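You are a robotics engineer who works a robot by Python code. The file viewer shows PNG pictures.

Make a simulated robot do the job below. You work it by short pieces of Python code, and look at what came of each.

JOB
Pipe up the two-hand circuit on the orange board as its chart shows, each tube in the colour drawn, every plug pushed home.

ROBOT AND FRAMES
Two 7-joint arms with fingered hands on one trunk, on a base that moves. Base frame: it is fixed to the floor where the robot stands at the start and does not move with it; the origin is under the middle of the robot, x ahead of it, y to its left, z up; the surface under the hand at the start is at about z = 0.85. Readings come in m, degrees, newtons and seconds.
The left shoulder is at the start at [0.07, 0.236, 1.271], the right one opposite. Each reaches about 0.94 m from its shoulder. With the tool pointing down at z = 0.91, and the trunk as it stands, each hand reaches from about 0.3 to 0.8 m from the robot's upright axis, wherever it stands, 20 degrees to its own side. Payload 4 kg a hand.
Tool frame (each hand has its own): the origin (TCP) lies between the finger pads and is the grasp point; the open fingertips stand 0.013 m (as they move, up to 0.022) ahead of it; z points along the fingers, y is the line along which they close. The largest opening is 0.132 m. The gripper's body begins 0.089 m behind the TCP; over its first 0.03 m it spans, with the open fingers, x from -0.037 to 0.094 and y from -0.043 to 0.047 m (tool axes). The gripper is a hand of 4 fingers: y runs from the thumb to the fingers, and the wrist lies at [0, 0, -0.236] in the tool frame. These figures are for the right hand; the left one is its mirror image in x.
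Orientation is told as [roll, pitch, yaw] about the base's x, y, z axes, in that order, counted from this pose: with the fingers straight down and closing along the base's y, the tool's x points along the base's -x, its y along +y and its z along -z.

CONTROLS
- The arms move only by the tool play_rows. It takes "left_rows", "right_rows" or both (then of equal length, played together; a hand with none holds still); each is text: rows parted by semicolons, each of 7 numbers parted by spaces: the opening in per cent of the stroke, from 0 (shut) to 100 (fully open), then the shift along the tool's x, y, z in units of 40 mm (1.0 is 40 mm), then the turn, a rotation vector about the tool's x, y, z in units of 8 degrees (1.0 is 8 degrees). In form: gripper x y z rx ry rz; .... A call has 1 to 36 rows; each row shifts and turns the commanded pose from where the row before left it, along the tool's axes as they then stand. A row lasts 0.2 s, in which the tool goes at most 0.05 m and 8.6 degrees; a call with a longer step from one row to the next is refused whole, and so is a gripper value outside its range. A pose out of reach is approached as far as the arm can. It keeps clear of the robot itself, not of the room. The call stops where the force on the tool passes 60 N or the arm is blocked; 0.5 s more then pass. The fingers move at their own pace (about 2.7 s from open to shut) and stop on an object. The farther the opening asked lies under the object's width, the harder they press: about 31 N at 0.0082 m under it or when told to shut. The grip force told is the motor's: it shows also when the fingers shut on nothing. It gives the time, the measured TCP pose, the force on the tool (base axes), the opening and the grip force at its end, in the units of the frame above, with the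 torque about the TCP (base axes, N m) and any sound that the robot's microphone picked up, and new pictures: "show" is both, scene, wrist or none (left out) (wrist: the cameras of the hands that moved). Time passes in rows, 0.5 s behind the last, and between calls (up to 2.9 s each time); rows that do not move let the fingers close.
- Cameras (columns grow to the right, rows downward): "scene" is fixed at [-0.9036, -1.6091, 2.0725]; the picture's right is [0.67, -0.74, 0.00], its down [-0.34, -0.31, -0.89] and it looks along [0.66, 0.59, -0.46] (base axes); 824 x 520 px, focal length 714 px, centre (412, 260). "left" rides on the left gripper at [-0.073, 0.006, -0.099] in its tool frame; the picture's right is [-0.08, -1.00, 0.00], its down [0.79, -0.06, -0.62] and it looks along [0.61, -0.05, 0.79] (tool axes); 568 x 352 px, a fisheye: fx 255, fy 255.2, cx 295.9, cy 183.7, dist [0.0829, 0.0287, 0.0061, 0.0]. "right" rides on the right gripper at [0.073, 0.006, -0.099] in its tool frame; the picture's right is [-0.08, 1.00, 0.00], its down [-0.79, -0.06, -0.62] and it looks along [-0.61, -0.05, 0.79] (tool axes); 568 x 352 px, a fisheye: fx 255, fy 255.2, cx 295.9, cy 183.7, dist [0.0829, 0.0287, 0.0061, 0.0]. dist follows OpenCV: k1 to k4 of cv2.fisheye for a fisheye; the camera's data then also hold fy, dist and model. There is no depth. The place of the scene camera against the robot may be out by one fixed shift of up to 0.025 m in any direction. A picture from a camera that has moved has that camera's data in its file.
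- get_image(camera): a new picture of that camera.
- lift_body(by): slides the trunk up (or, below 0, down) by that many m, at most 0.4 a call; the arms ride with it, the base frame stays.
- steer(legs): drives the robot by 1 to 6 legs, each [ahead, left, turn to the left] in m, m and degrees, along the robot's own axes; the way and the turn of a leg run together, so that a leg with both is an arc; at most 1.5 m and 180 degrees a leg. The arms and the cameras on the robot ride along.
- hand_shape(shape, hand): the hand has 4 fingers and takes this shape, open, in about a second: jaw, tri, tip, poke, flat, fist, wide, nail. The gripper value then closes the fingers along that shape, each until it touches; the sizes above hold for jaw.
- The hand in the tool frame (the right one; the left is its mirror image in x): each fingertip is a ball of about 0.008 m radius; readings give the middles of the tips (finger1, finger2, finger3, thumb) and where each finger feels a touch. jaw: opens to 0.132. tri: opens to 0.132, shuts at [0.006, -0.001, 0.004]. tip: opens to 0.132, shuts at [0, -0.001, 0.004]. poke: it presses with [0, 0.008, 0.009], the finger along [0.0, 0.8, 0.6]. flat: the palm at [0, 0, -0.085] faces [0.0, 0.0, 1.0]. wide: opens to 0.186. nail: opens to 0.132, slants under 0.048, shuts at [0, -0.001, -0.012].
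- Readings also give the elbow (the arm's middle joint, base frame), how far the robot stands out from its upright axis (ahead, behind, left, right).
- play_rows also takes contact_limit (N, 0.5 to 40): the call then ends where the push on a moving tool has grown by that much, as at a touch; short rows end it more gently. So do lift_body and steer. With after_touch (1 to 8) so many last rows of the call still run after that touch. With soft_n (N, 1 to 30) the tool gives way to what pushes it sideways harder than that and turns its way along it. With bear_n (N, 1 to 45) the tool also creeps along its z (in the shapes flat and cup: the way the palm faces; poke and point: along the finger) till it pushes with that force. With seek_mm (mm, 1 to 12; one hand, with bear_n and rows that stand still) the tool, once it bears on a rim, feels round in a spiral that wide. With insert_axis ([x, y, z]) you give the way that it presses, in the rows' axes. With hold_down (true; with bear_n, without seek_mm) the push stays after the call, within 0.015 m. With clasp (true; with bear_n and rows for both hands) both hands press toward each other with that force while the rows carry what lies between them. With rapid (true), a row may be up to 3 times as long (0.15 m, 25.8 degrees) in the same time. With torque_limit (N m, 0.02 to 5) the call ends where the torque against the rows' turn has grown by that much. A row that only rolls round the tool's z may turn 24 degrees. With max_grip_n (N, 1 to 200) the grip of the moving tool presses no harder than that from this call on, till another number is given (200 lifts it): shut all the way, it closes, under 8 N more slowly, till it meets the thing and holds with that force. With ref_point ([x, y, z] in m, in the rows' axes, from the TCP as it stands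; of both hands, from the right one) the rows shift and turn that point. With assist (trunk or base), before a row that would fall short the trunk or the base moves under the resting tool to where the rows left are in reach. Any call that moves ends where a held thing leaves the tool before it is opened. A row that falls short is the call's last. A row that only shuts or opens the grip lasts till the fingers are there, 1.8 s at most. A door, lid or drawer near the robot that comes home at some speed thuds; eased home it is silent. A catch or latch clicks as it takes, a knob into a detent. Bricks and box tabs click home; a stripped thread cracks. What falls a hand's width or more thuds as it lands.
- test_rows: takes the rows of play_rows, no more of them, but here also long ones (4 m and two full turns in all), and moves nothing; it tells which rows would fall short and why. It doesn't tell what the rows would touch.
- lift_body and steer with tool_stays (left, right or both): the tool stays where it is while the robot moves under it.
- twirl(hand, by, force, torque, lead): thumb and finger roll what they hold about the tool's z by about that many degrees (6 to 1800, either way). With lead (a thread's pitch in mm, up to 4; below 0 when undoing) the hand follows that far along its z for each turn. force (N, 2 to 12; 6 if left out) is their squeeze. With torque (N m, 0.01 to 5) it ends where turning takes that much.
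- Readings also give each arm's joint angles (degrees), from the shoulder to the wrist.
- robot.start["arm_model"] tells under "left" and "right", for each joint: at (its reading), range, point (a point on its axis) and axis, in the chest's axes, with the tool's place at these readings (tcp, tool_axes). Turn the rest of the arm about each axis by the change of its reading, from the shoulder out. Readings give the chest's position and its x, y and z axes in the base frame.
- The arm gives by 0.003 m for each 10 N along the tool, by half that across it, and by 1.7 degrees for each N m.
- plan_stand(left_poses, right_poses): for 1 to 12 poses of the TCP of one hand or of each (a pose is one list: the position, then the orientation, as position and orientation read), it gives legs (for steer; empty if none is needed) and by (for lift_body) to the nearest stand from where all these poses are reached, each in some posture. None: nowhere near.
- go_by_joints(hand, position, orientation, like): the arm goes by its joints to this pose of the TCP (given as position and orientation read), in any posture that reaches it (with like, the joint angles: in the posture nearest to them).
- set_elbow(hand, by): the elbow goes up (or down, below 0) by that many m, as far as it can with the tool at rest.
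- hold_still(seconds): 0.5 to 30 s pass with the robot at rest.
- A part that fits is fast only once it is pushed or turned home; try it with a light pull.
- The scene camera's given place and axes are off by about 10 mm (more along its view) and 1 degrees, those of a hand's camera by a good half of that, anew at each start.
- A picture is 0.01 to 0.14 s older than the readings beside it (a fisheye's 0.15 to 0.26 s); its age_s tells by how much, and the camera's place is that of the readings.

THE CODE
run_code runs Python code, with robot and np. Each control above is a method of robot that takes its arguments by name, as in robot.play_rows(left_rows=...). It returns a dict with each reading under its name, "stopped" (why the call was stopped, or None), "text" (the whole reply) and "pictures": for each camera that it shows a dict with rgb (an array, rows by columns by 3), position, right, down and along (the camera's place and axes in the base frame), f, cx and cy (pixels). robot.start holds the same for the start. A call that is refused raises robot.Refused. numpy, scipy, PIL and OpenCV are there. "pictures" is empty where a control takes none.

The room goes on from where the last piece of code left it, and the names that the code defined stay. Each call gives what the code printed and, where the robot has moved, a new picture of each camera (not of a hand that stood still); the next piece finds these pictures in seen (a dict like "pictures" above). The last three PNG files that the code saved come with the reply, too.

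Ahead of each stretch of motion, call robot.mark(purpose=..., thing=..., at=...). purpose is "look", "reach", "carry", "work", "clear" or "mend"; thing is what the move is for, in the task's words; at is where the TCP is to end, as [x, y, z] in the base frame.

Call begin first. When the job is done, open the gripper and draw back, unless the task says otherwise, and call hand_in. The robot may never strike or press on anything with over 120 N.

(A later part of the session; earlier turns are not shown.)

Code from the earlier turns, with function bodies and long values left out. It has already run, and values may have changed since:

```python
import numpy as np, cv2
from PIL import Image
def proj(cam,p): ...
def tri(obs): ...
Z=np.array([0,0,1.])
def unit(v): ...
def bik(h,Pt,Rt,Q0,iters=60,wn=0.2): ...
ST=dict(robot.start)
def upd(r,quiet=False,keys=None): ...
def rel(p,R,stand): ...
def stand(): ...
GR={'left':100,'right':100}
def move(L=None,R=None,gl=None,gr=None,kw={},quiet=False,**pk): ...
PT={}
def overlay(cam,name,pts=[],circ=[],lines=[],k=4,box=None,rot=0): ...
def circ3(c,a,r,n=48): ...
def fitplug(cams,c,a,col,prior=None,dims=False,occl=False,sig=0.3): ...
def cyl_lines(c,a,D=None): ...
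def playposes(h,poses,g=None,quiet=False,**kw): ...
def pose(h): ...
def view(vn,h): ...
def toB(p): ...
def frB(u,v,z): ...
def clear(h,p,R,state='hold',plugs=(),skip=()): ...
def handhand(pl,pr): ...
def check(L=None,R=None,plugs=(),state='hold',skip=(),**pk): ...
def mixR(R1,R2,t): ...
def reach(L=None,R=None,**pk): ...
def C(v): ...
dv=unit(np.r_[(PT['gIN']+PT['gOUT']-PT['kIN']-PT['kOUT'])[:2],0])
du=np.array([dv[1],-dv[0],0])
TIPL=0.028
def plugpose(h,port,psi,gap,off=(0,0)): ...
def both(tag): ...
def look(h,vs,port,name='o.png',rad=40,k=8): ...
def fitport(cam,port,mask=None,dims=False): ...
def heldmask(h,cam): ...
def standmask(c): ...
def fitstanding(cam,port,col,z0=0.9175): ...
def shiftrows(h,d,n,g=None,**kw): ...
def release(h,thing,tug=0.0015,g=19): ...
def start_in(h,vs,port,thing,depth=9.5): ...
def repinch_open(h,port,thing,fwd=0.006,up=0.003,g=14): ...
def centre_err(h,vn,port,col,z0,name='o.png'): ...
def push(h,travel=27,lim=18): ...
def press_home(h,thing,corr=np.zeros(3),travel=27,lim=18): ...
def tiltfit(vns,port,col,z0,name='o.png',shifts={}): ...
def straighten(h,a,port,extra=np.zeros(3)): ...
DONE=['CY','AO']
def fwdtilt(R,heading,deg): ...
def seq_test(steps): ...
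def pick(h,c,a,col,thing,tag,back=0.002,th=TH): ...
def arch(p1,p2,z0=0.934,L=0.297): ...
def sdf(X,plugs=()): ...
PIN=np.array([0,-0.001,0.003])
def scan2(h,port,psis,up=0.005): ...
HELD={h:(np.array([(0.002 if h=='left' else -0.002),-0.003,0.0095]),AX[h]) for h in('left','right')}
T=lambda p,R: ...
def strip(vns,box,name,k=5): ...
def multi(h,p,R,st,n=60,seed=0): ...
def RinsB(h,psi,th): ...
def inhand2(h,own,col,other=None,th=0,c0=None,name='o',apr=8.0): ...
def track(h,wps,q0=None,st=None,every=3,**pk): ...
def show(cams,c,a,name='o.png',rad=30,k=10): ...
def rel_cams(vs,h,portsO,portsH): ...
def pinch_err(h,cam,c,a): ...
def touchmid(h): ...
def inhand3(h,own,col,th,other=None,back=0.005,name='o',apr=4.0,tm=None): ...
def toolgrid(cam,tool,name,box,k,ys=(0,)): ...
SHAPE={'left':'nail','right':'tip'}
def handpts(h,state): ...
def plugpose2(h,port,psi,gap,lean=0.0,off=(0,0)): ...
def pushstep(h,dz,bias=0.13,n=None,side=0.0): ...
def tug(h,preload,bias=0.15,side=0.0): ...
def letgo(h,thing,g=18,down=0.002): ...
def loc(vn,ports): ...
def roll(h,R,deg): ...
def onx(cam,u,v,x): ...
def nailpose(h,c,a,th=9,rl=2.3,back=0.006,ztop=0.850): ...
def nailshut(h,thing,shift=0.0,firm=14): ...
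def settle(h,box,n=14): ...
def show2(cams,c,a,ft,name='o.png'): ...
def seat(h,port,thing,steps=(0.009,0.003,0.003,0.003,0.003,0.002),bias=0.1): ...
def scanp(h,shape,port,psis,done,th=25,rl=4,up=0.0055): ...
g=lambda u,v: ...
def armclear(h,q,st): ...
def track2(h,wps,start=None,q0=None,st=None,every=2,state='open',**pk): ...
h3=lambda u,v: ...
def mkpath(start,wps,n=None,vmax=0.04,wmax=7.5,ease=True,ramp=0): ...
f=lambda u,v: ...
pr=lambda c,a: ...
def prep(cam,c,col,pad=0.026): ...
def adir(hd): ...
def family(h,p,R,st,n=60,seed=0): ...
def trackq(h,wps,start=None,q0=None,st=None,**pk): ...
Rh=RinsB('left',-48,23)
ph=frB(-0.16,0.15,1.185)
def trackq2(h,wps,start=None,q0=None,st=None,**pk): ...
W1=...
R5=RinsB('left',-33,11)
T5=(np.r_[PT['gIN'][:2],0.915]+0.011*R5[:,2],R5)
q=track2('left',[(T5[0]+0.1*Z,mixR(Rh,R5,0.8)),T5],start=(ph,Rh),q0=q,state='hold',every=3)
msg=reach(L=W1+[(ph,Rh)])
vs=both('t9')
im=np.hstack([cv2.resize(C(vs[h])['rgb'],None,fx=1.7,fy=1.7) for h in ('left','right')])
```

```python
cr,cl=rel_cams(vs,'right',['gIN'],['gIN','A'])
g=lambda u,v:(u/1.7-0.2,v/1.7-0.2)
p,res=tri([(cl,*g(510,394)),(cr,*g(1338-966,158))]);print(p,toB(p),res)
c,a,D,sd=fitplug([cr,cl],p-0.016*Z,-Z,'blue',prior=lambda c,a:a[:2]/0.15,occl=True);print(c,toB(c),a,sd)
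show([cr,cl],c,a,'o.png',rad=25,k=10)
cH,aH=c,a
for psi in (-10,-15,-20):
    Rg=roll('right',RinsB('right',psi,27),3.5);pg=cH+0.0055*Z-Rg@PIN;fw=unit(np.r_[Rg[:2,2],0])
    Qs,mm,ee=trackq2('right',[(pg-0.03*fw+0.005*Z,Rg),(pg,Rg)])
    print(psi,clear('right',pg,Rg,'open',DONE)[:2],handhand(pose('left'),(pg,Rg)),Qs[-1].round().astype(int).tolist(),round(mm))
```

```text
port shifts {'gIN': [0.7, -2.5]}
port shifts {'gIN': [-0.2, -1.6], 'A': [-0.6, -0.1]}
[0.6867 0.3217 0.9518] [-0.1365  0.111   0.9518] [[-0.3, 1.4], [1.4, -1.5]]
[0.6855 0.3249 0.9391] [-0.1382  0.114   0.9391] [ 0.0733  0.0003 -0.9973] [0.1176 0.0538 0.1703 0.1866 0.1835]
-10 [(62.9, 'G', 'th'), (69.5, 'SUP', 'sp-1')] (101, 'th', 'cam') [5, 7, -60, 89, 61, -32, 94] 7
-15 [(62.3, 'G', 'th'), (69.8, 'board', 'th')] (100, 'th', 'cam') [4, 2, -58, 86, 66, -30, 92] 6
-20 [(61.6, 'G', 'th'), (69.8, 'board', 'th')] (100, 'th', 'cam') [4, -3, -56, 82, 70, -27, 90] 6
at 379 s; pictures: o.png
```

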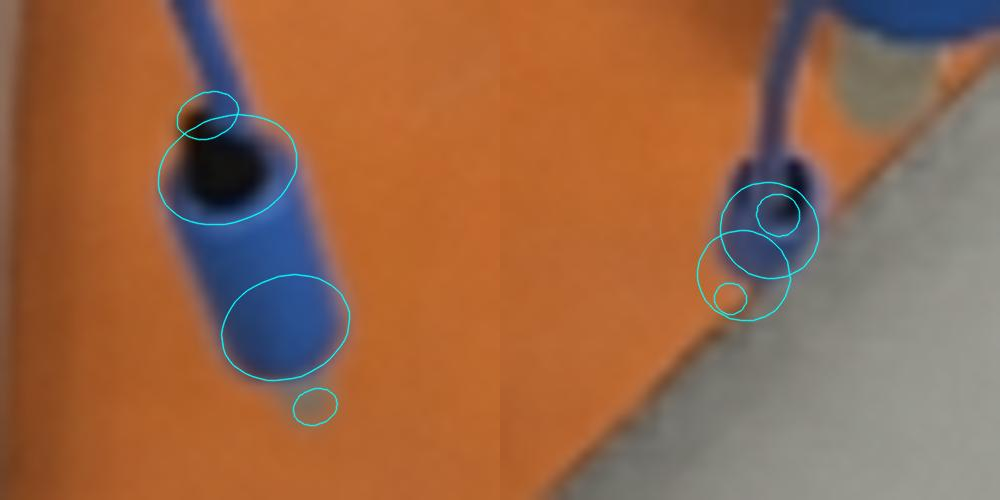

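```python
Rg=roll('right',RinsB('right',-15,27),3.5);pg=cH+0.0055*Z-Rg@PIN;fw=unit(np.r_[Rg[:2,2],0])
robot.mark(purpose='reach',thing='hanging plug of the last blue tube',at=pg.tolist())
r=move(R=[(pg-0.035*fw+0.001*Z,Rg)],gr=24,n=10,ramp=2,kw=dict(max_grip_n=200))
print([l for l in r['text'].split('\n') if 'lean' in l],ST['left_finger_force'])
view('Ru0','right');u,v=proj(C('Ru0'),cH).round().astype(int)
settle('right',(u-40,v-40,u+40,v+35))
vs=both('u1')
cr,cl=rel_cams(vs,'right',['gIN'],['gIN','A'])
c,a,D,sd=fitplug([cr,cl],cH,aH,'blue',prior=lambda c,a:a[:2]/0.15,occl=True);print(c,toB(c),a,sd)
e,fw,ft=pinch_err('right',cr,c,a);show2([cr,cl],c,a,ft)
```

```text
t 381.5 stopped None
  right [0.6513, 0.3399, 0.9499] [8.3, 62.8, 163.4] F [-0.3, -0.4, 0.2] T [0.01, 0.0, 0.02] w 0.0309 g 0.1 q [-3, 0, -56, 90, 67, -24, 86]
   {'left_touch': [None, [0.0003, 0.0047, -0.0101], None, [-0.0002, -0.009, -0.0107]], "right joints allow a turn about the tool's z of": [60.0, -270.0]}
   err right [ 0.1 -0.5  2.9] mm 0.3 deg
[] 13.9
settle [0, 0]
port shifts {'gIN': [0.6, -2.8]}
port shifts {'gIN': [0.5, -2.0], 'A': [-0.1, -2.6]}
[0.6875 0.3259 0.9347] [-0.1364  0.1153  0.9347] [ 0.0575 -0.0194 -0.9982] [0.1205 0.0613 0.188  0.119  0.0794]
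plug-mid fwd,side,z [ 35.8   3.4 -13.3] tilt [-3.4  4.1]
at 382 s; pictures: scene, right, o.png
```

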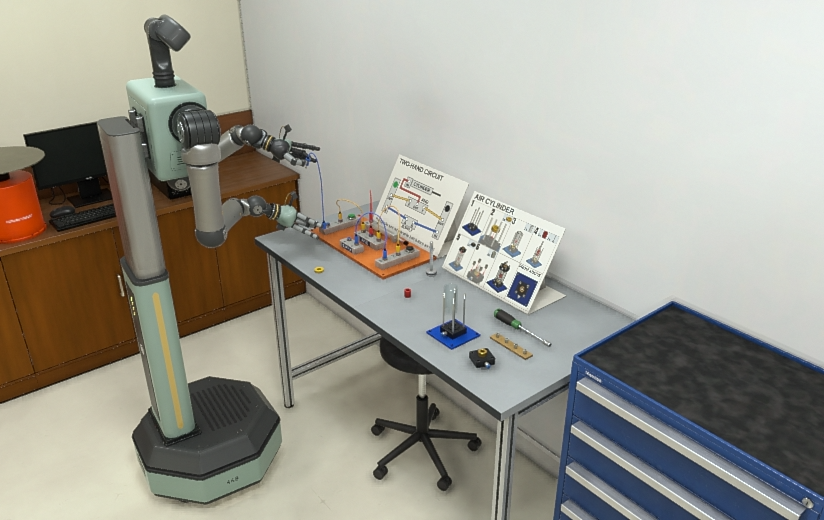

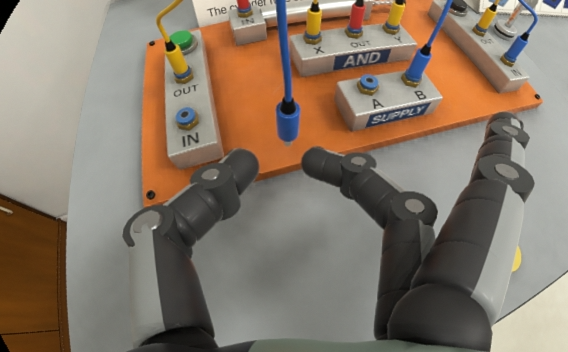

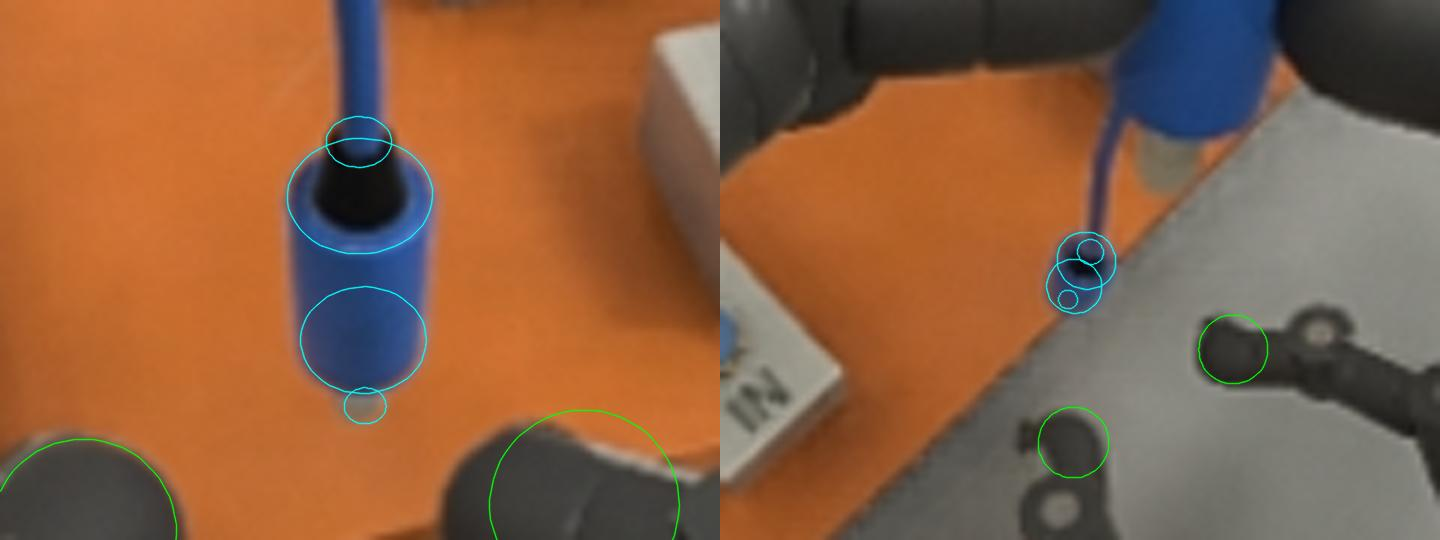

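```python
print(cr['ft'],ST['right_fingertips'],ST['right_width'])
r=robot.get_image(camera='right');print([k for k in r.keys()]);print(r['text'][:1500])
```

```text
[[ 0.0231  0.1001 -0.0101]
 [-0.0003  0.0165  0.0024]
 [-0.0236  0.1006 -0.0092]
 [ 0.0001 -0.0264  0.0029]] [[0.0231, 0.1001, -0.0101], [-0.0003, 0.0165, 0.0024], [-0.0236, 0.1006, -0.0092], [0.0001, -0.0264, 0.0029]] 0.0309
['stopped', 'text', 'taken', 'pictures']
taken
at 382 s; pictures: none, as the robot has not moved
```

```python
r=upd(robot.hold_still(seconds=0.5),keys=['right'])
print(ST['right_fingertips'],ST['right_width'],ST['right_shape'],r.get('right_touch'))
vs=both('u2')
cr,cl=rel_cams(vs,'right',['gIN'],['gIN','A'])
c,a,D,sd=fitplug([cr,cl],c,a,'blue',prior=lambda c,a:a[:2]/0.15,occl=True);print(c,toB(c),a,sd)
e,fw,ft=pinch_err('right',cr,c,a);show2([cr,cl],c,a,ft)
Image.fromarray(cv2.resize(cr['rgb'],None,fx=2.2,fy=2.2)).save('w.png')
```

```text
t 382.1 stopped None
  right [0.6513, 0.3399, 0.9499] [8.3, 62.8, 163.4] F [0.0, -0.7, -0.3] T [-0.02, -0.01, 0.01] w 0.0334 g 0.0 q [-3, 0, -56, 90, 66, -24, 86]
   {'left_mean force': [0.15, 0.23, -0.08], 'left_touch': [None, [0.0, 0.005, -0.0096], None, [-0.0001, -0.0084, -0.011]], 'right_mean force': [-0.23, 0.06, -0.06]}
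[[0.0235, 0.1033, -0.0123], [-0.0004, 0.0222, 0.0054], [-0.023, 0.0982, -0.0086], [0.0001, -0.0264, 0.0029]] 0.0334 tip None
port shifts {'gIN': [-0.3, -2.5]}
port shifts {'gIN': [0.6, -1.9], 'A': [-0.1, -2.5]}
[0.6877 0.326  0.9344] [-0.1362  0.1154  0.9344] [ 0.0561 -0.0173 -0.9983] [0.1193 0.0609 0.188  0.1203 0.0798]
plug-mid fwd,side,z [ 34.6   0.4 -13.1] tilt [-3.3  4.2]
at 382 s; pictures: scene, o.png, w.png
```

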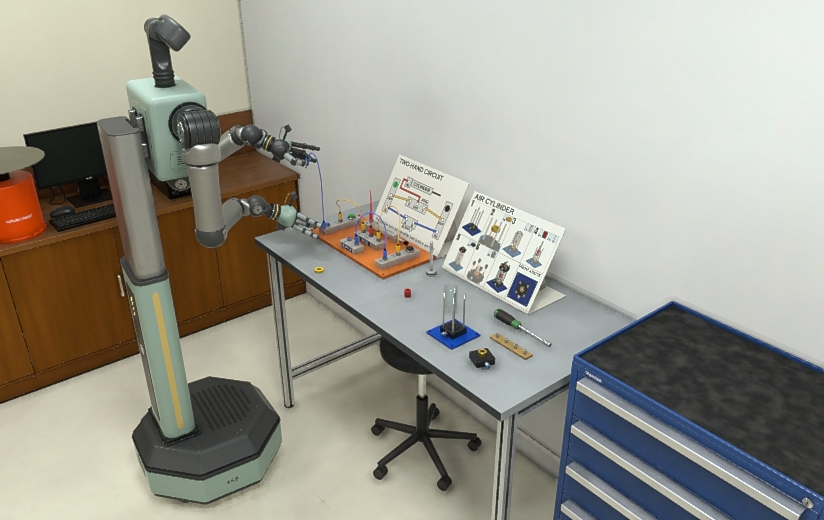

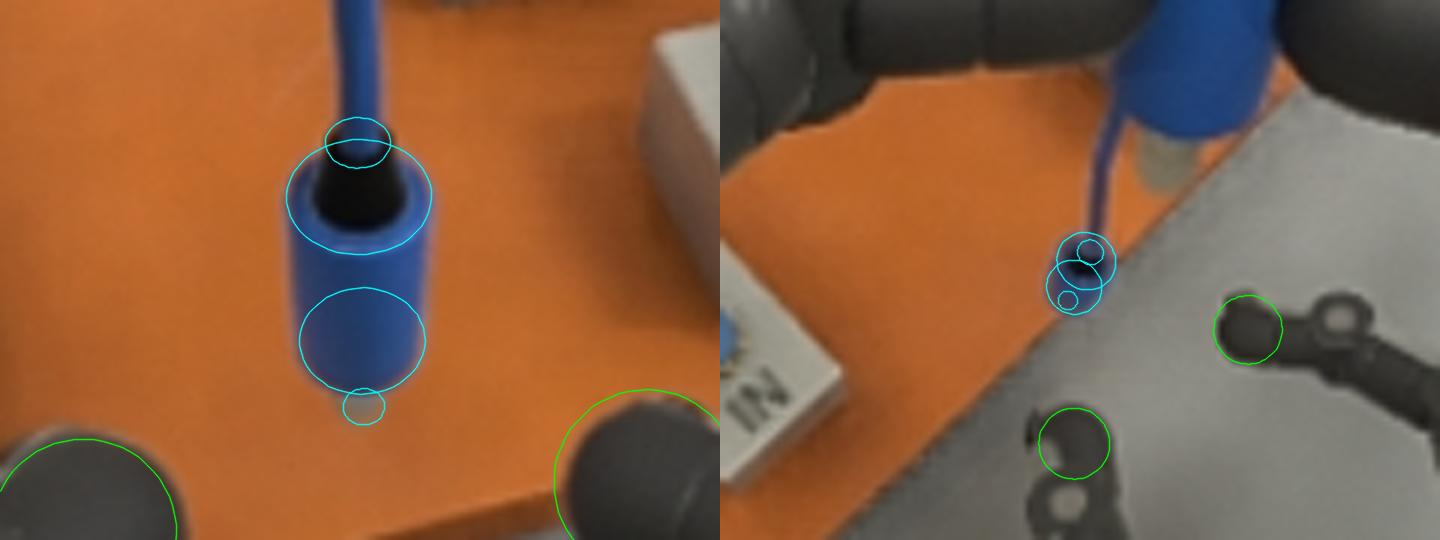

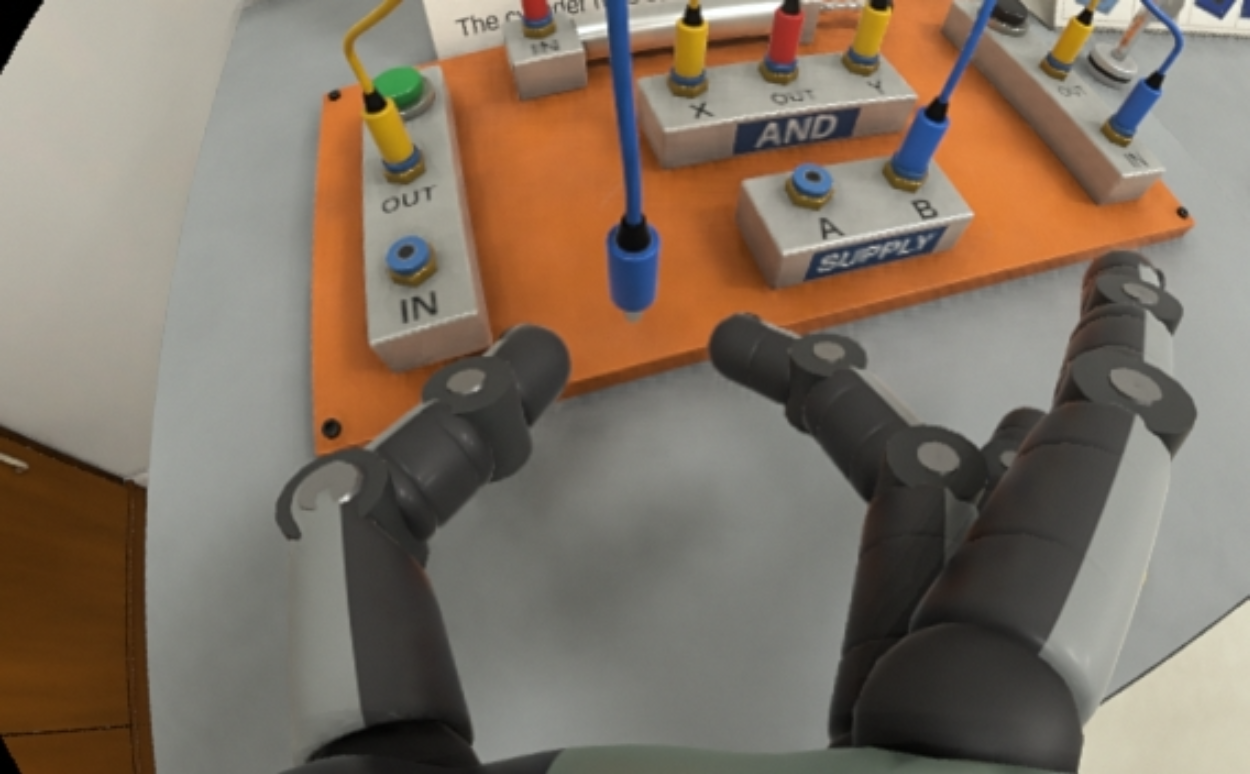

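```python
p0,R0_=pose('right');Rg=roll('right',RinsB('right',-15,25),3.5)
mid=(cr['ft'][1]+cr['ft'][3])/2
p1=p0+R0_@mid+fw*(e[0]-0.001)+R0_[:,1]*e[1]+Z*(e[2]+0.0055)-Rg@mid
r=playposes('right',[(p0+(p1-p0)*k,mixR(R0_,Rg,k)) for k in (0.3,0.65,0.9,1.0)])
cH,aH=c,a
vs=both('u3')
cr,cl=rel_cams(vs,'right',['gIN'],['gIN','A'])
c,a,D,sd=fitplug([cr,cl],cH,aH,'blue',prior=lambda c,a:a[:2]/0.15,occl=True);print(c,toB(c),a,sd)
e,fw,ft=pinch_err('right',cr,c,a);show2([cr,cl],c,a,ft)
```

```text
t 383.3 stopped None
  right [0.6815, 0.3259, 0.9392] [7.3, 64.7, 162.5] F [0.5, 1.0, 0.0] T [0.0, 0.03, 0.03] w 0.0334 g 0.1 q [1, 0, -54, 85, 63, -23, 91]
   {'left_touch': [None, [0.0, 0.0051, -0.0097], None, [-0.0005, -0.0085, -0.0109]], "right joints allow a turn about the tool's z of": [50.0, -280.0]}
port shifts {'gIN': [-0.2, -2.4]}
port shifts {'gIN': [0.3, -1.9], 'A': [0.3, -1.8]}
[0.6877 0.3265 0.9346] [-0.1363  0.1159  0.9346] [ 0.063   0.0014 -0.998 ] [0.1067 0.0551 0.2069 0.1029 0.0704]
plug-mid fwd,side,z [ 1.3 -0.5 -2.9] tilt [-3.2  4.6]
at 383 s; pictures: scene, right, o.png
```

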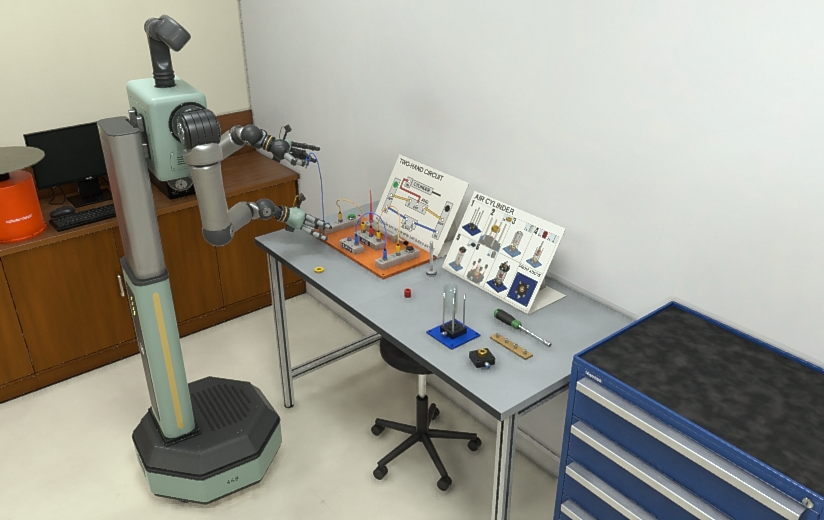

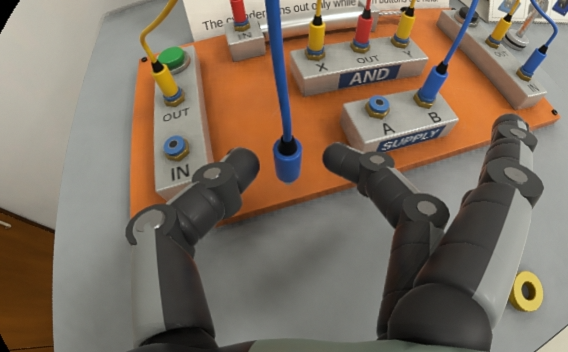

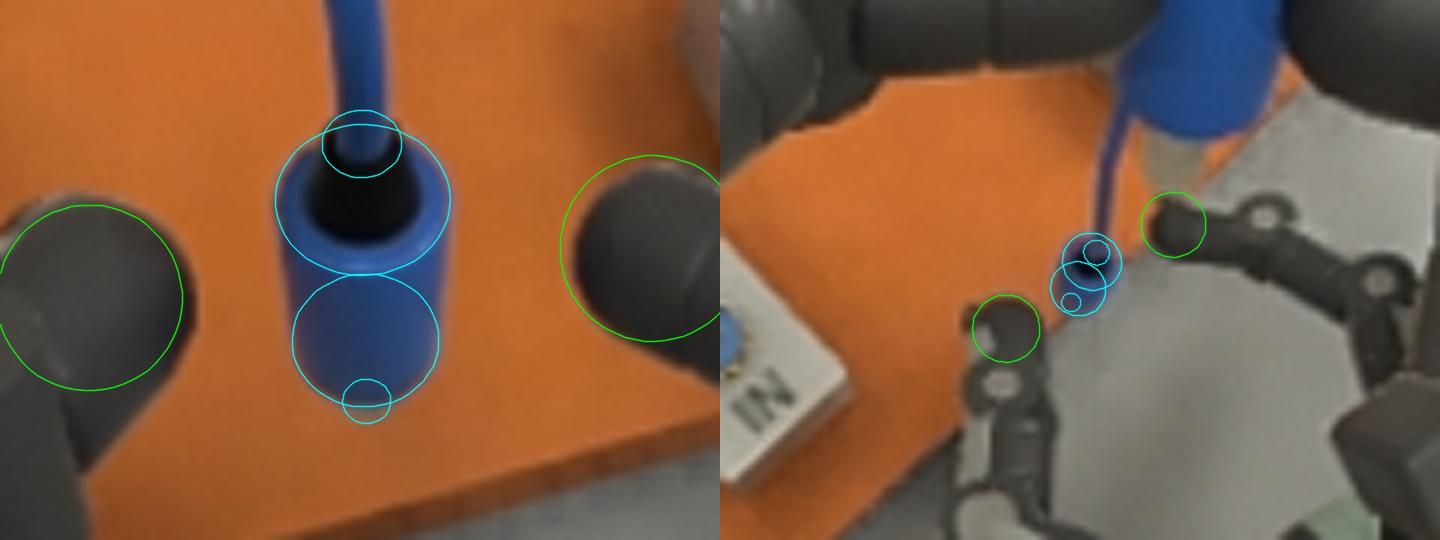

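```python
p0,R0_=pose('right');p1=p0+fw*e[0]*0.8+R0_[:,1]*e[1]*0.8+Z*(e[2]+0.0055)
r=playposes('right',[(p1,R0_)]*4,g=[24,24,0,0])
print(r.get('right_touch'),ST['right_fingertips'])
vs=both('u4')
cr,cl=rel_cams(vs,'right',['gIN'],['gIN','A'])
HELD['right']=inhand3('right','Ru4','blue',28,other=cl)
HELD['left']=inhand3('left','Lu4','blue',11,back=0.003,name='i')
```

```text
t 385.7 stopped None
  right [0.6817, 0.3252, 0.9432] [7.2, 64.7, 162.5] F [-0.4, 0.5, 0.6] T [0.01, -0.01, 0.02] w 0.0122 g 31.3 q [1, 0, -54, 86, 63, -24, 91]
   {'left_mean force': [0.0, -0.09, -0.14], 'left_touch': [None, [0.0005, 0.0045, -0.0101], None, [0.0001, -0.0088, -0.0107]], 'right_mean force': [-0.08, 0.03, -0.05], 'right_touch': [None, [0.0004, 0.0057, 0.0046], None, [-0.0002, -0.0078, 0.0041]], "right joints allow a turn about the tool's z of": [60.0, -280.0]}
[None, [0.0004, 0.0057, 0.0046], None, [-0.0002, -0.0078, 0.0041]] [[0.0233, 0.0915, -0.0047], [-0.0002, 0.0112, 0.0039], [-0.023, 0.0919, -0.0033], [-0.0002, -0.0138, 0.0018]]
port shifts {'gIN': [-0.3, -2.3]}
port shifts {'gIN': [-0.0, -1.0], 'A': [-0.1, -0.9]}
right c [-6.8 -1.8  8.1] below pinch 7.9 pitch 28.9 side -2.9 tip [-31.2  -3.2  21.6]
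left c [  2.4  -2.4 -10. ] below pinch 2.2 pitch 8.1 side 2.0 tip [30.1 -1.4 -6. ]
at 386 s; pictures: scene, right, o.png, i.png
```

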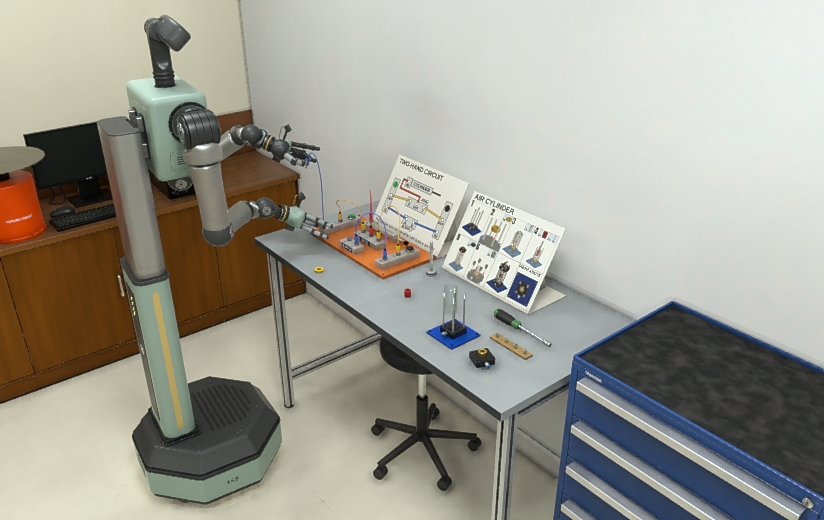

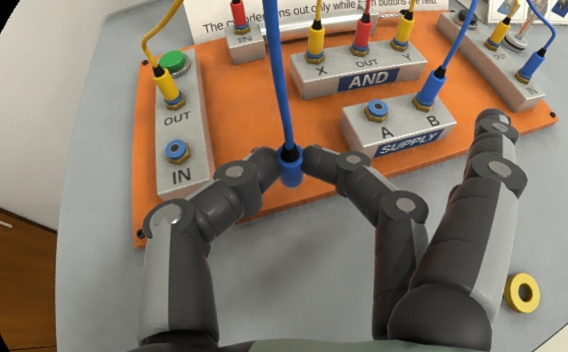

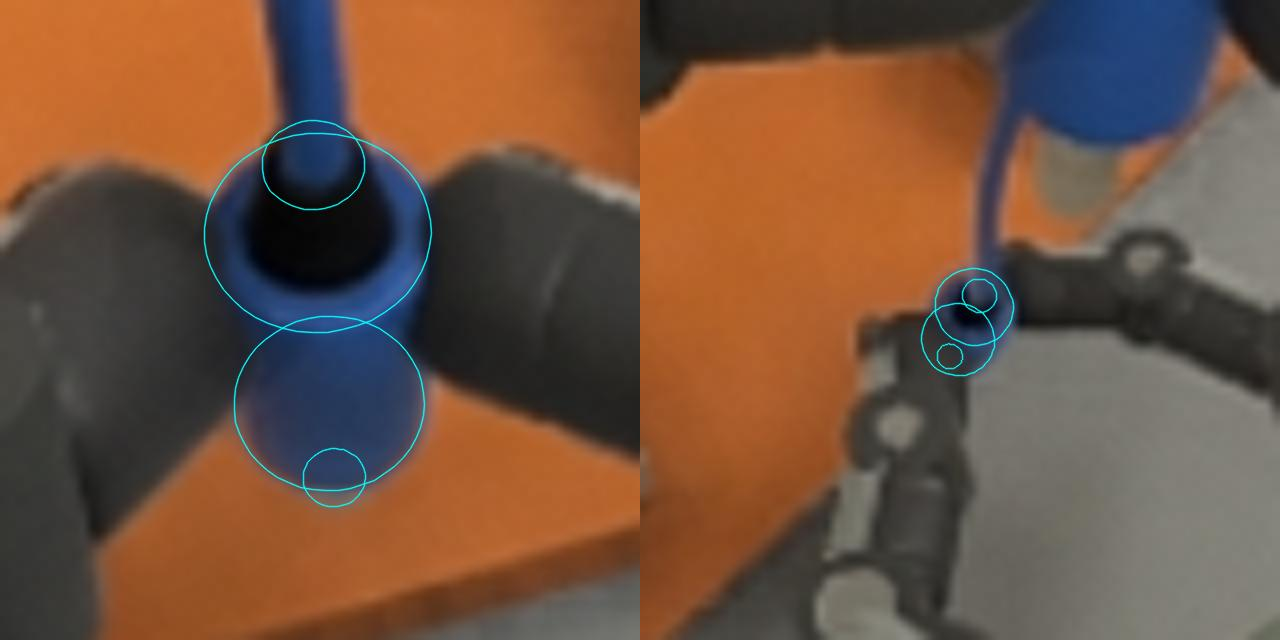

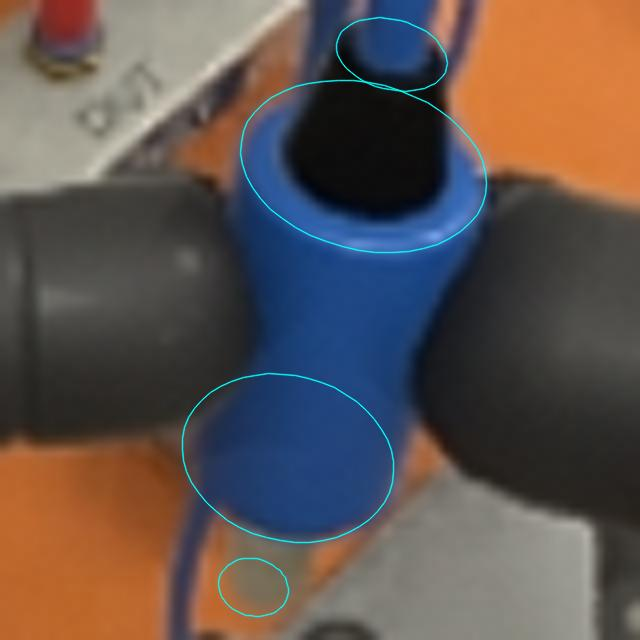

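```python
HELD['left']=(np.array([0.0023,-0.0024,-0.0102]),unit(np.array([np.cos(np.radians(9.5)),0.0,np.sin(np.radians(9.5))])))
for psr in (-20,-26,-32):
  for psl in (-30,-38,-45):
    pl=plugpose('left','gIN',psl,0.008);prr=plugpose('right','A',psr,0.008)
    pl2=(pl[0]-0.024*Z,pl[1]);pr2=(prr[0]-0.024*Z,prr[1])
    print(psl,psr,handhand(pl,prr),handhand(pl,pr2),clear('left',*pl2,'hold',DONE,skip=('gIN',))[:2],clear('right',*pr2,'hold',DONE,skip=('A',))[:2])
pl=plugpose('left','gIN',-38,0.008);prr=plugpose('right','A',-26,0.008)
pL0,RL0=pose('left');pR0,RR0=pose('right')
WR=[(0.5*(pR0+prr[0])-0.008*du+0.012*Z,mixR(RR0,prr[1],0.5)),(prr[0]+0.007*Z,prr[1]),prr]
WL=[(np.r_[(0.5*pL0+0.5*pl[0]+0.022*dv-0.01*du)[:2],1.10],mixR(RL0,pl[1],0.45)),(pl[0]+0.06*Z+0.005*dv-0.012*du,mixR(RL0,pl[1],0.9)),pl]
check(WL,WR,plugs=DONE,n=12,ramp=2)
q=track2('left',WL+[(pl[0]-0.024*Z,pl[1])],state='hold');q=track2('right',WR+[(prr[0]-0.024*Z,prr[1])],state='hold')
```

```text
-30 -20 (55, 'th', 'th') (50, 'th', 'th') [(16.2, 'G', 'th'), (17.3, 'board', 'sp-1')] [(10.4, 'SUP', 'sp-1'), (19.6, 'PB', 'mid')]
-38 -20 (63, 'th', 'th') (58, 'th', 'th') [(15.6, 'board', 'sp-1'), (16.1, 'G', 'th')] [(10.4, 'SUP', 'sp-1'), (19.6, 'PB', 'mid')]
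-45 -20 (67, 'th', 'th') (63, 'th', 'th') [(15.6, 'board', 'sp-1'), (16.1, 'G', 'th')] [(10.4, 'SUP', 'sp-1'), (19.6, 'PB', 'mid')]
-30 -26 (52, 'th', 'th') (44, 'th', 'th') [(16.2, 'G', 'th'), (17.3, 'board', 'sp-1')] [(14.6, 'SUP', 'sp-1'), (22.4, 'PB', 'mid')]
-38 -26 (60, 'th', 'th') (52, 'th', 'th') [(15.6, 'board', 'sp-1'), (16.1, 'G', 'th')] [(14.6, 'SUP', 'sp-1'), (22.4, 'PB', 'mid')]
-45 -26 (65, 'th', 'th') (60, 'th', 'th') [(15.6, 'board', 'sp-1'), (16.1, 'G', 'th')] [(14.6, 'SUP', 'sp-1'), (22.4, 'PB', 'mid')]
-30 -32 (48, 'th', 'th') (39, 'th', 'th') [(16.2, 'G', 'th'), (17.3, 'board', 'sp-1')] [(20.1, 'SUP', 'sp-1'), (24.6, 'PB', 'mid')]
-38 -32 (56, 'th', 'th') (47, 'th', 'th') [(15.6, 'board', 'sp-1'), (16.1, 'G', 'th')] [(20.1, 'SUP', 'sp-1'), (24.6, 'PB', 'mid')]
-45 -32 (62, 'th', 'th') (54, 'th', 'th') [(15.6, 'board', 'sp-1'), (16.1, 'G', 'th')] [(20.1, 'SUP', 'sp-1'), (24.6, 'PB', 'mid')]
0 d 0.240 el [87, 86] (98, 'th', 'cam') [(145.7, 'yelarch', 'sp-1'), (57.5, 'SUP', 'sp-1')]
1 d 0.224 el [86, 86] (81, 'th', 'cam') [(136.1, 'yelarch', 'sp-1'), (58.7, 'SUP', 'sp-1')]
2 d 0.205 el [84, 86] (65, 'th', 'cam') [(124.4, 'yelarch', 'sp-1'), (59.6, 'SUP', 'sp-1')]
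3 d 0.190 el [82, 86] (57, 'th', 'cam') [(112.6, 'yelarch', 'sp-1'), (57.4, 'blu2', 'sp+1')]
4 d 0.177 el [81, 86] (54, 'th', 'cam') [(99.0, 'yelarch', 'sp-1'), (50.9, 'blu2', 'sp+1')]
5 d 0.167 el [79, 86] (55, 'th', 'body') [(77.9, 'yelarch', 'mid'), (43.9, 'blu2', 'sp+1')]
6 d 0.162 el [78, 86] (50, 'th', 'body') [(57.9, 'yelarch', 'th'), (35.2, 'blu2', 'sp+1')]
7 d 0.160 el [76, 85] (51, 'th', 'body') [(42.5, 'yelarch', 'th'), (28.2, 'blu2', 'sp+1')]
8 d 0.161 el [75, 85] (52, 'th', 'th') [(33.7, 'yelarch', 'mid'), (24.9, 'blu2', 'sp+1')]
9 d 0.160 el [75, 85] (56, 'th', 'th') [(33.0, 'yelarch', 'mid'), (24.4, 'blu2', 'sp+1')]
10 d 0.159 el [74, 85] (59, 'th', 'th') [(36.1, 'gIN', 'th'), (25.3, 'blu2', 'sp+1')]
11 d 0.158 el [74, 85] (60, 'th', 'th') [(29.2, 'gIN', 'th'), (25.7, 'blu2', 'sp+1')]
every row is in reach
   0 [1, 15, -13, 128, -45, -43, 129] 0.0 (300, 'table') (140.0, 'yelarch', 'sp-1')
   2 [-7, 13, -11, 119, -32, -29, 111] 0.0 (261, 'table') (107.5, 'yelarch', 'sp-1')
   4 [-7, 10, -12, 104, -23, -15, 100] 0.0 (191, 'table') (55.8, 'yelarch', 'th')
   6 [-3, 8, -14, 86, -19, 0, 94] 0.0 (108, 'table') (31.3, 'yelarch', 'mid')
   8 [1, 6, -16, 72, -17, 10, 91] 0.0 (49, 'table') (5.8, 'gIN', 'th')
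   0 [1, 0, -53, 87, 64, -26, 90] 0.0 (152, 'table') (59.3, 'SUP', 'sp-1')
   2 [6, 0, -46, 84, 63, -32, 91] 0.0 (165, 'table') (25.8, 'blu2', 'sp+1')
   4 [8, -1, -45, 76, 61, -31, 97] 0.0 (134, 'table') (10.8, 'A', 'th')
at 386 s; pictures: scene
```

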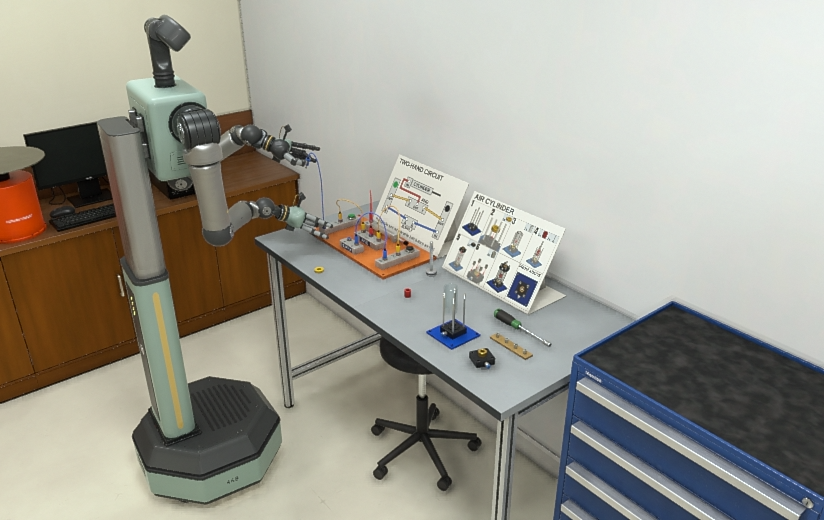

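```python
robot.mark(purpose='carry',thing='last blue tube to SUPPLY A and green IN',at=prr[0].tolist())
r=move(WL,WR,n=12,ramp=2)
print([l for l in r['text'].split('\n') if 'lean' in l])
vs=both('v1')
HELD['right']=inhand3('right','Rv1','blue',28.5,back=0.0075,name='i')
cam=C('Rv1');print(fitport(cam,'A',heldmask('right',cam)))
look('right',vs,'A')
```

```text
t 389.3 stopped None
  left [0.7678, 0.3853, 0.9338] [0.4, -80.4, -47.5] F [-0.3, -0.4, -0.1] T [0.02, -0.03, -0.02] w 0.0078 g 13.9 q [-2, 5, -13, 78, -19, 6, 90]
  right [0.7215, 0.2304, 0.9459] [6.8, 61.2, 151.0] F [-1.1, 0.5, 0.0] T [0.03, -0.01, -0.01] w 0.0121 g 31.0 q [7, -1, -44, 81, 62, -31, 91]
   {'left_touch': [None, [0.0, 0.0045, -0.0099], None, [-0.0002, -0.0082, -0.0118]], 'right_touch': [None, [-0.0002, 0.0058, 0.0036], None, [0.0001, -0.0076, 0.0043]], "left joints allow a turn about the tool's z of": [340.0, -80.0], "right joints allow a turn about the tool's z of": [40.0, -360.0]}
   err left [-1.8 -0.4 -2.3] mm 0.1 deg
   err right [1.  0.5 0.5] mm 0.5 deg
[]
right c [-5.8 -1.7  7.3] below pinch 6.7 pitch 29.4 side -2.9 tip [-30.2  -3.1  21. ]
(array([0.7246, 0.2301, 0.8995]), array([0.2409, 1.2708]))
tip-port (u,v,z) mm [1.2 0.  9.6] tilt [ 0.6 -0.7]
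right box origin 252 148 k 8
left box origin 412 102 k 8
at 389 s; pictures: scene, right, left, i.png, o.png
```

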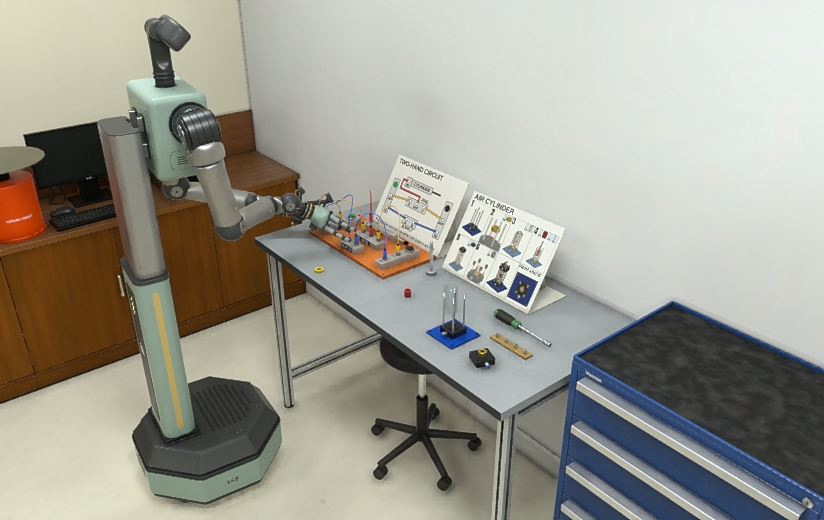

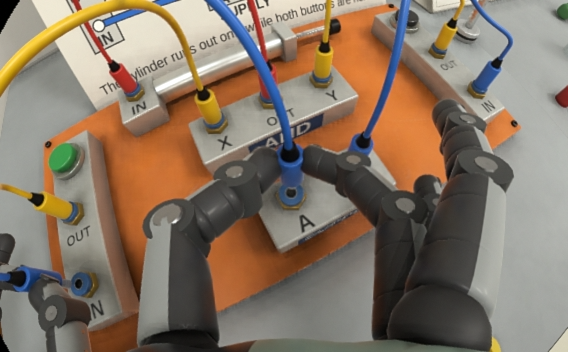

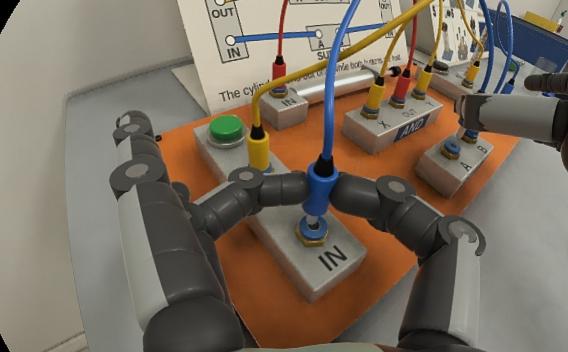

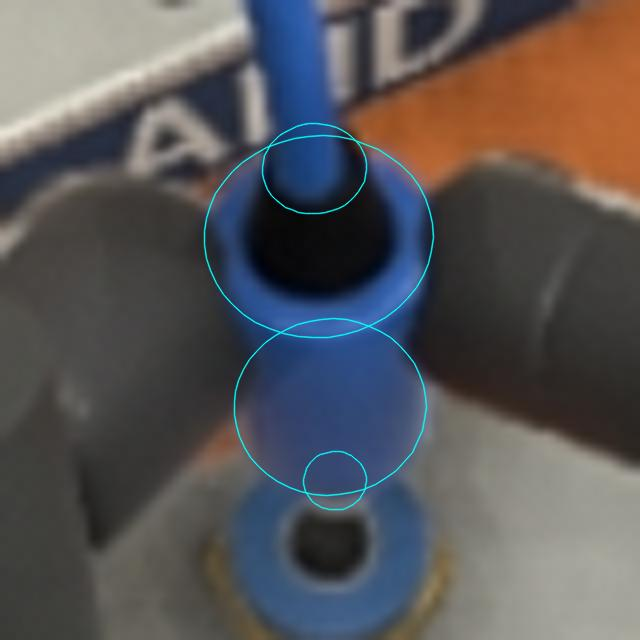

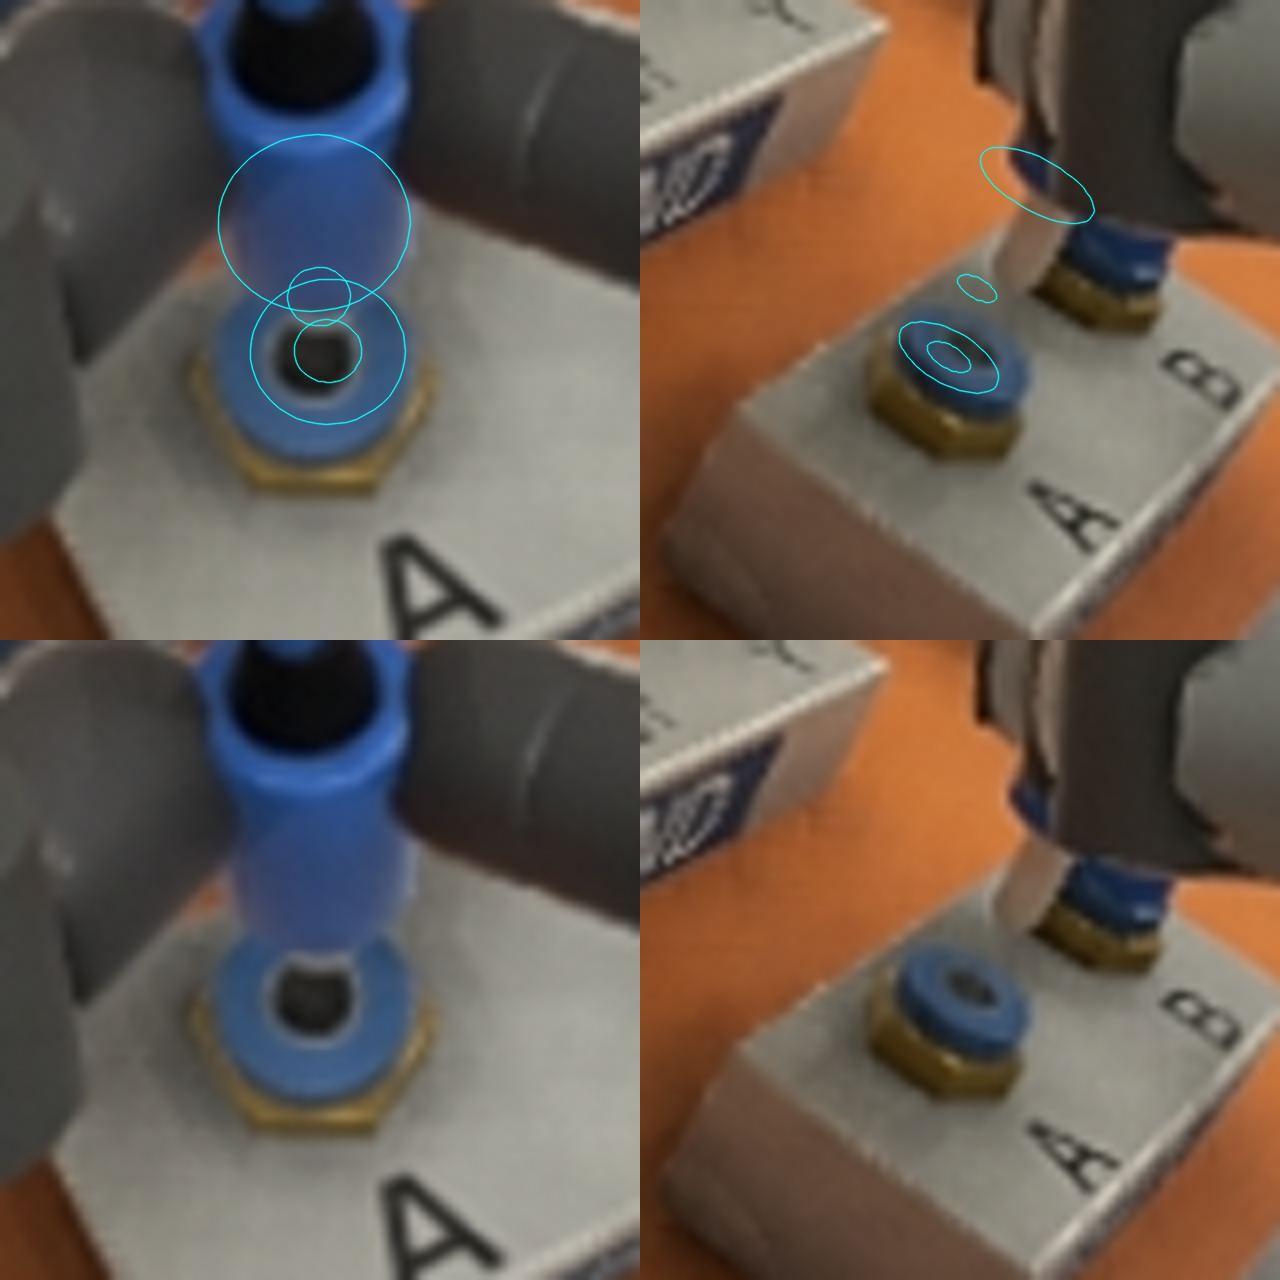

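```python
cr=C('Rv1');cl=C('Lv1');pR,xR=fitport(cr,'A',heldmask('right',cr));pL,xL=fitport(cl,'A');print(xR,xL)
cl2=dict(cl,position=cl['position']+pR-pL)
pt,Rt=cr['tool'];ct,at=HELD['right'];tip=pt+Rt@(ct+at*TIPL)
uv=np.array([412+(1011-640)/8-0.44,102+278/8-0.44])
p,res=tri([(cl2,*uv),(cr,*proj(cr,tip))]);print('tip model',tip,'tri',p,res,'diff',(p-tip)*1000, 'port',pR)
u,v=uv.round().astype(int);overlay(cl2,'o.png',[p],[],cyl_lines(pt+Rt@ct,Rt@at)+[circ3(pR,Z,0.0027)],box=(u-25,v-25,u+25,v+25),k=14)
```

```text
[0.2409 1.2708] [-1.6739 -4.2904]
tip model [0.7255 0.2287 0.9091] tri [0.725  0.2289 0.9098] [[-0.2, -0.2], [0.2, 0.4]] diff [-0.5169  0.2242  0.7129] port [0.7246 0.2301 0.8995]
at 389 s; pictures: o.png
```

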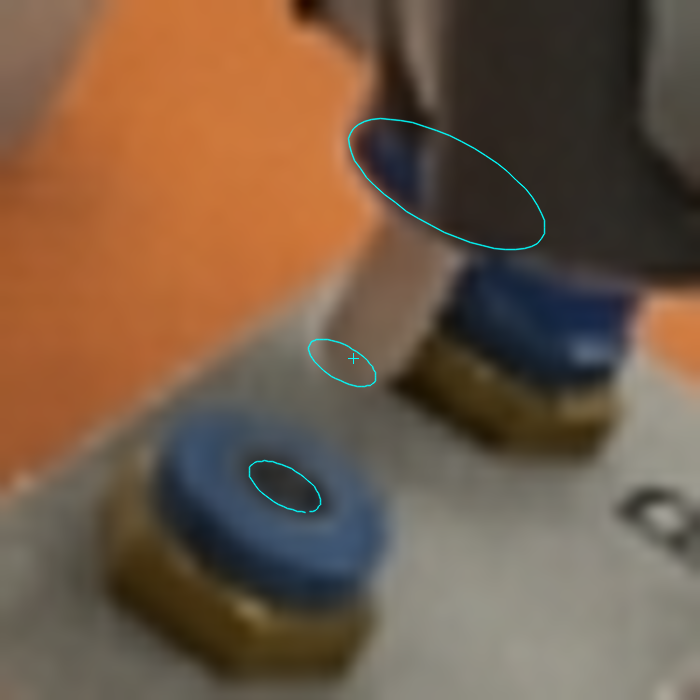

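```python
HELD['right']=(ct+Rt.T@(p-tip)*0.7,at)
r=start_in('right',vs,'A','blue plug into SUPPLY A')
vs=both('v2');look('right',vs,'A')
```

```text
port seen [0.7246 0.2301 0.8995] tip [0.7252 0.2288 0.9096] need [ -0.6   1.3 -10.1]
t 391.5 stopped stopped in row 8 (right hand): the force on the tool changed by as much as was asked; the commanded pose now lies on the row's line, as far along as the tool got
  right [0.7196, 0.2301, 0.9316] [6.8, 61.2, 151.0] F [0.8, -0.8, 0.6] T [-0.05, 0.01, 0.02] w 0.0122 g 30.9 q [7, -2, -43, 78, 61, -29, 93]
   {'left_touch': [None, [0.0006, 0.0056, -0.0093], None, [-0.0003, -0.009, -0.0114]], 'right_touch': [None, [-0.0003, 0.0068, 0.0046], None, [0.0, -0.0079, 0.0043]], "right joints allow a turn about the tool's z of": [30.0, -360.0], 'stopped in row 8 (right hand)': "the force on the tool changed by as much as was asked; the commanded pose now lies on the row's line, as far along as the tool got"}
tip z -4.076339988516864
tip-port (u,v,z) mm [-0.8 -0.1 -4.1] tilt [ 0.5 -0.7]
right box origin 251 144 k 8
left box origin 409 109 k 8
at 392 s; pictures: scene, right, o.png
```

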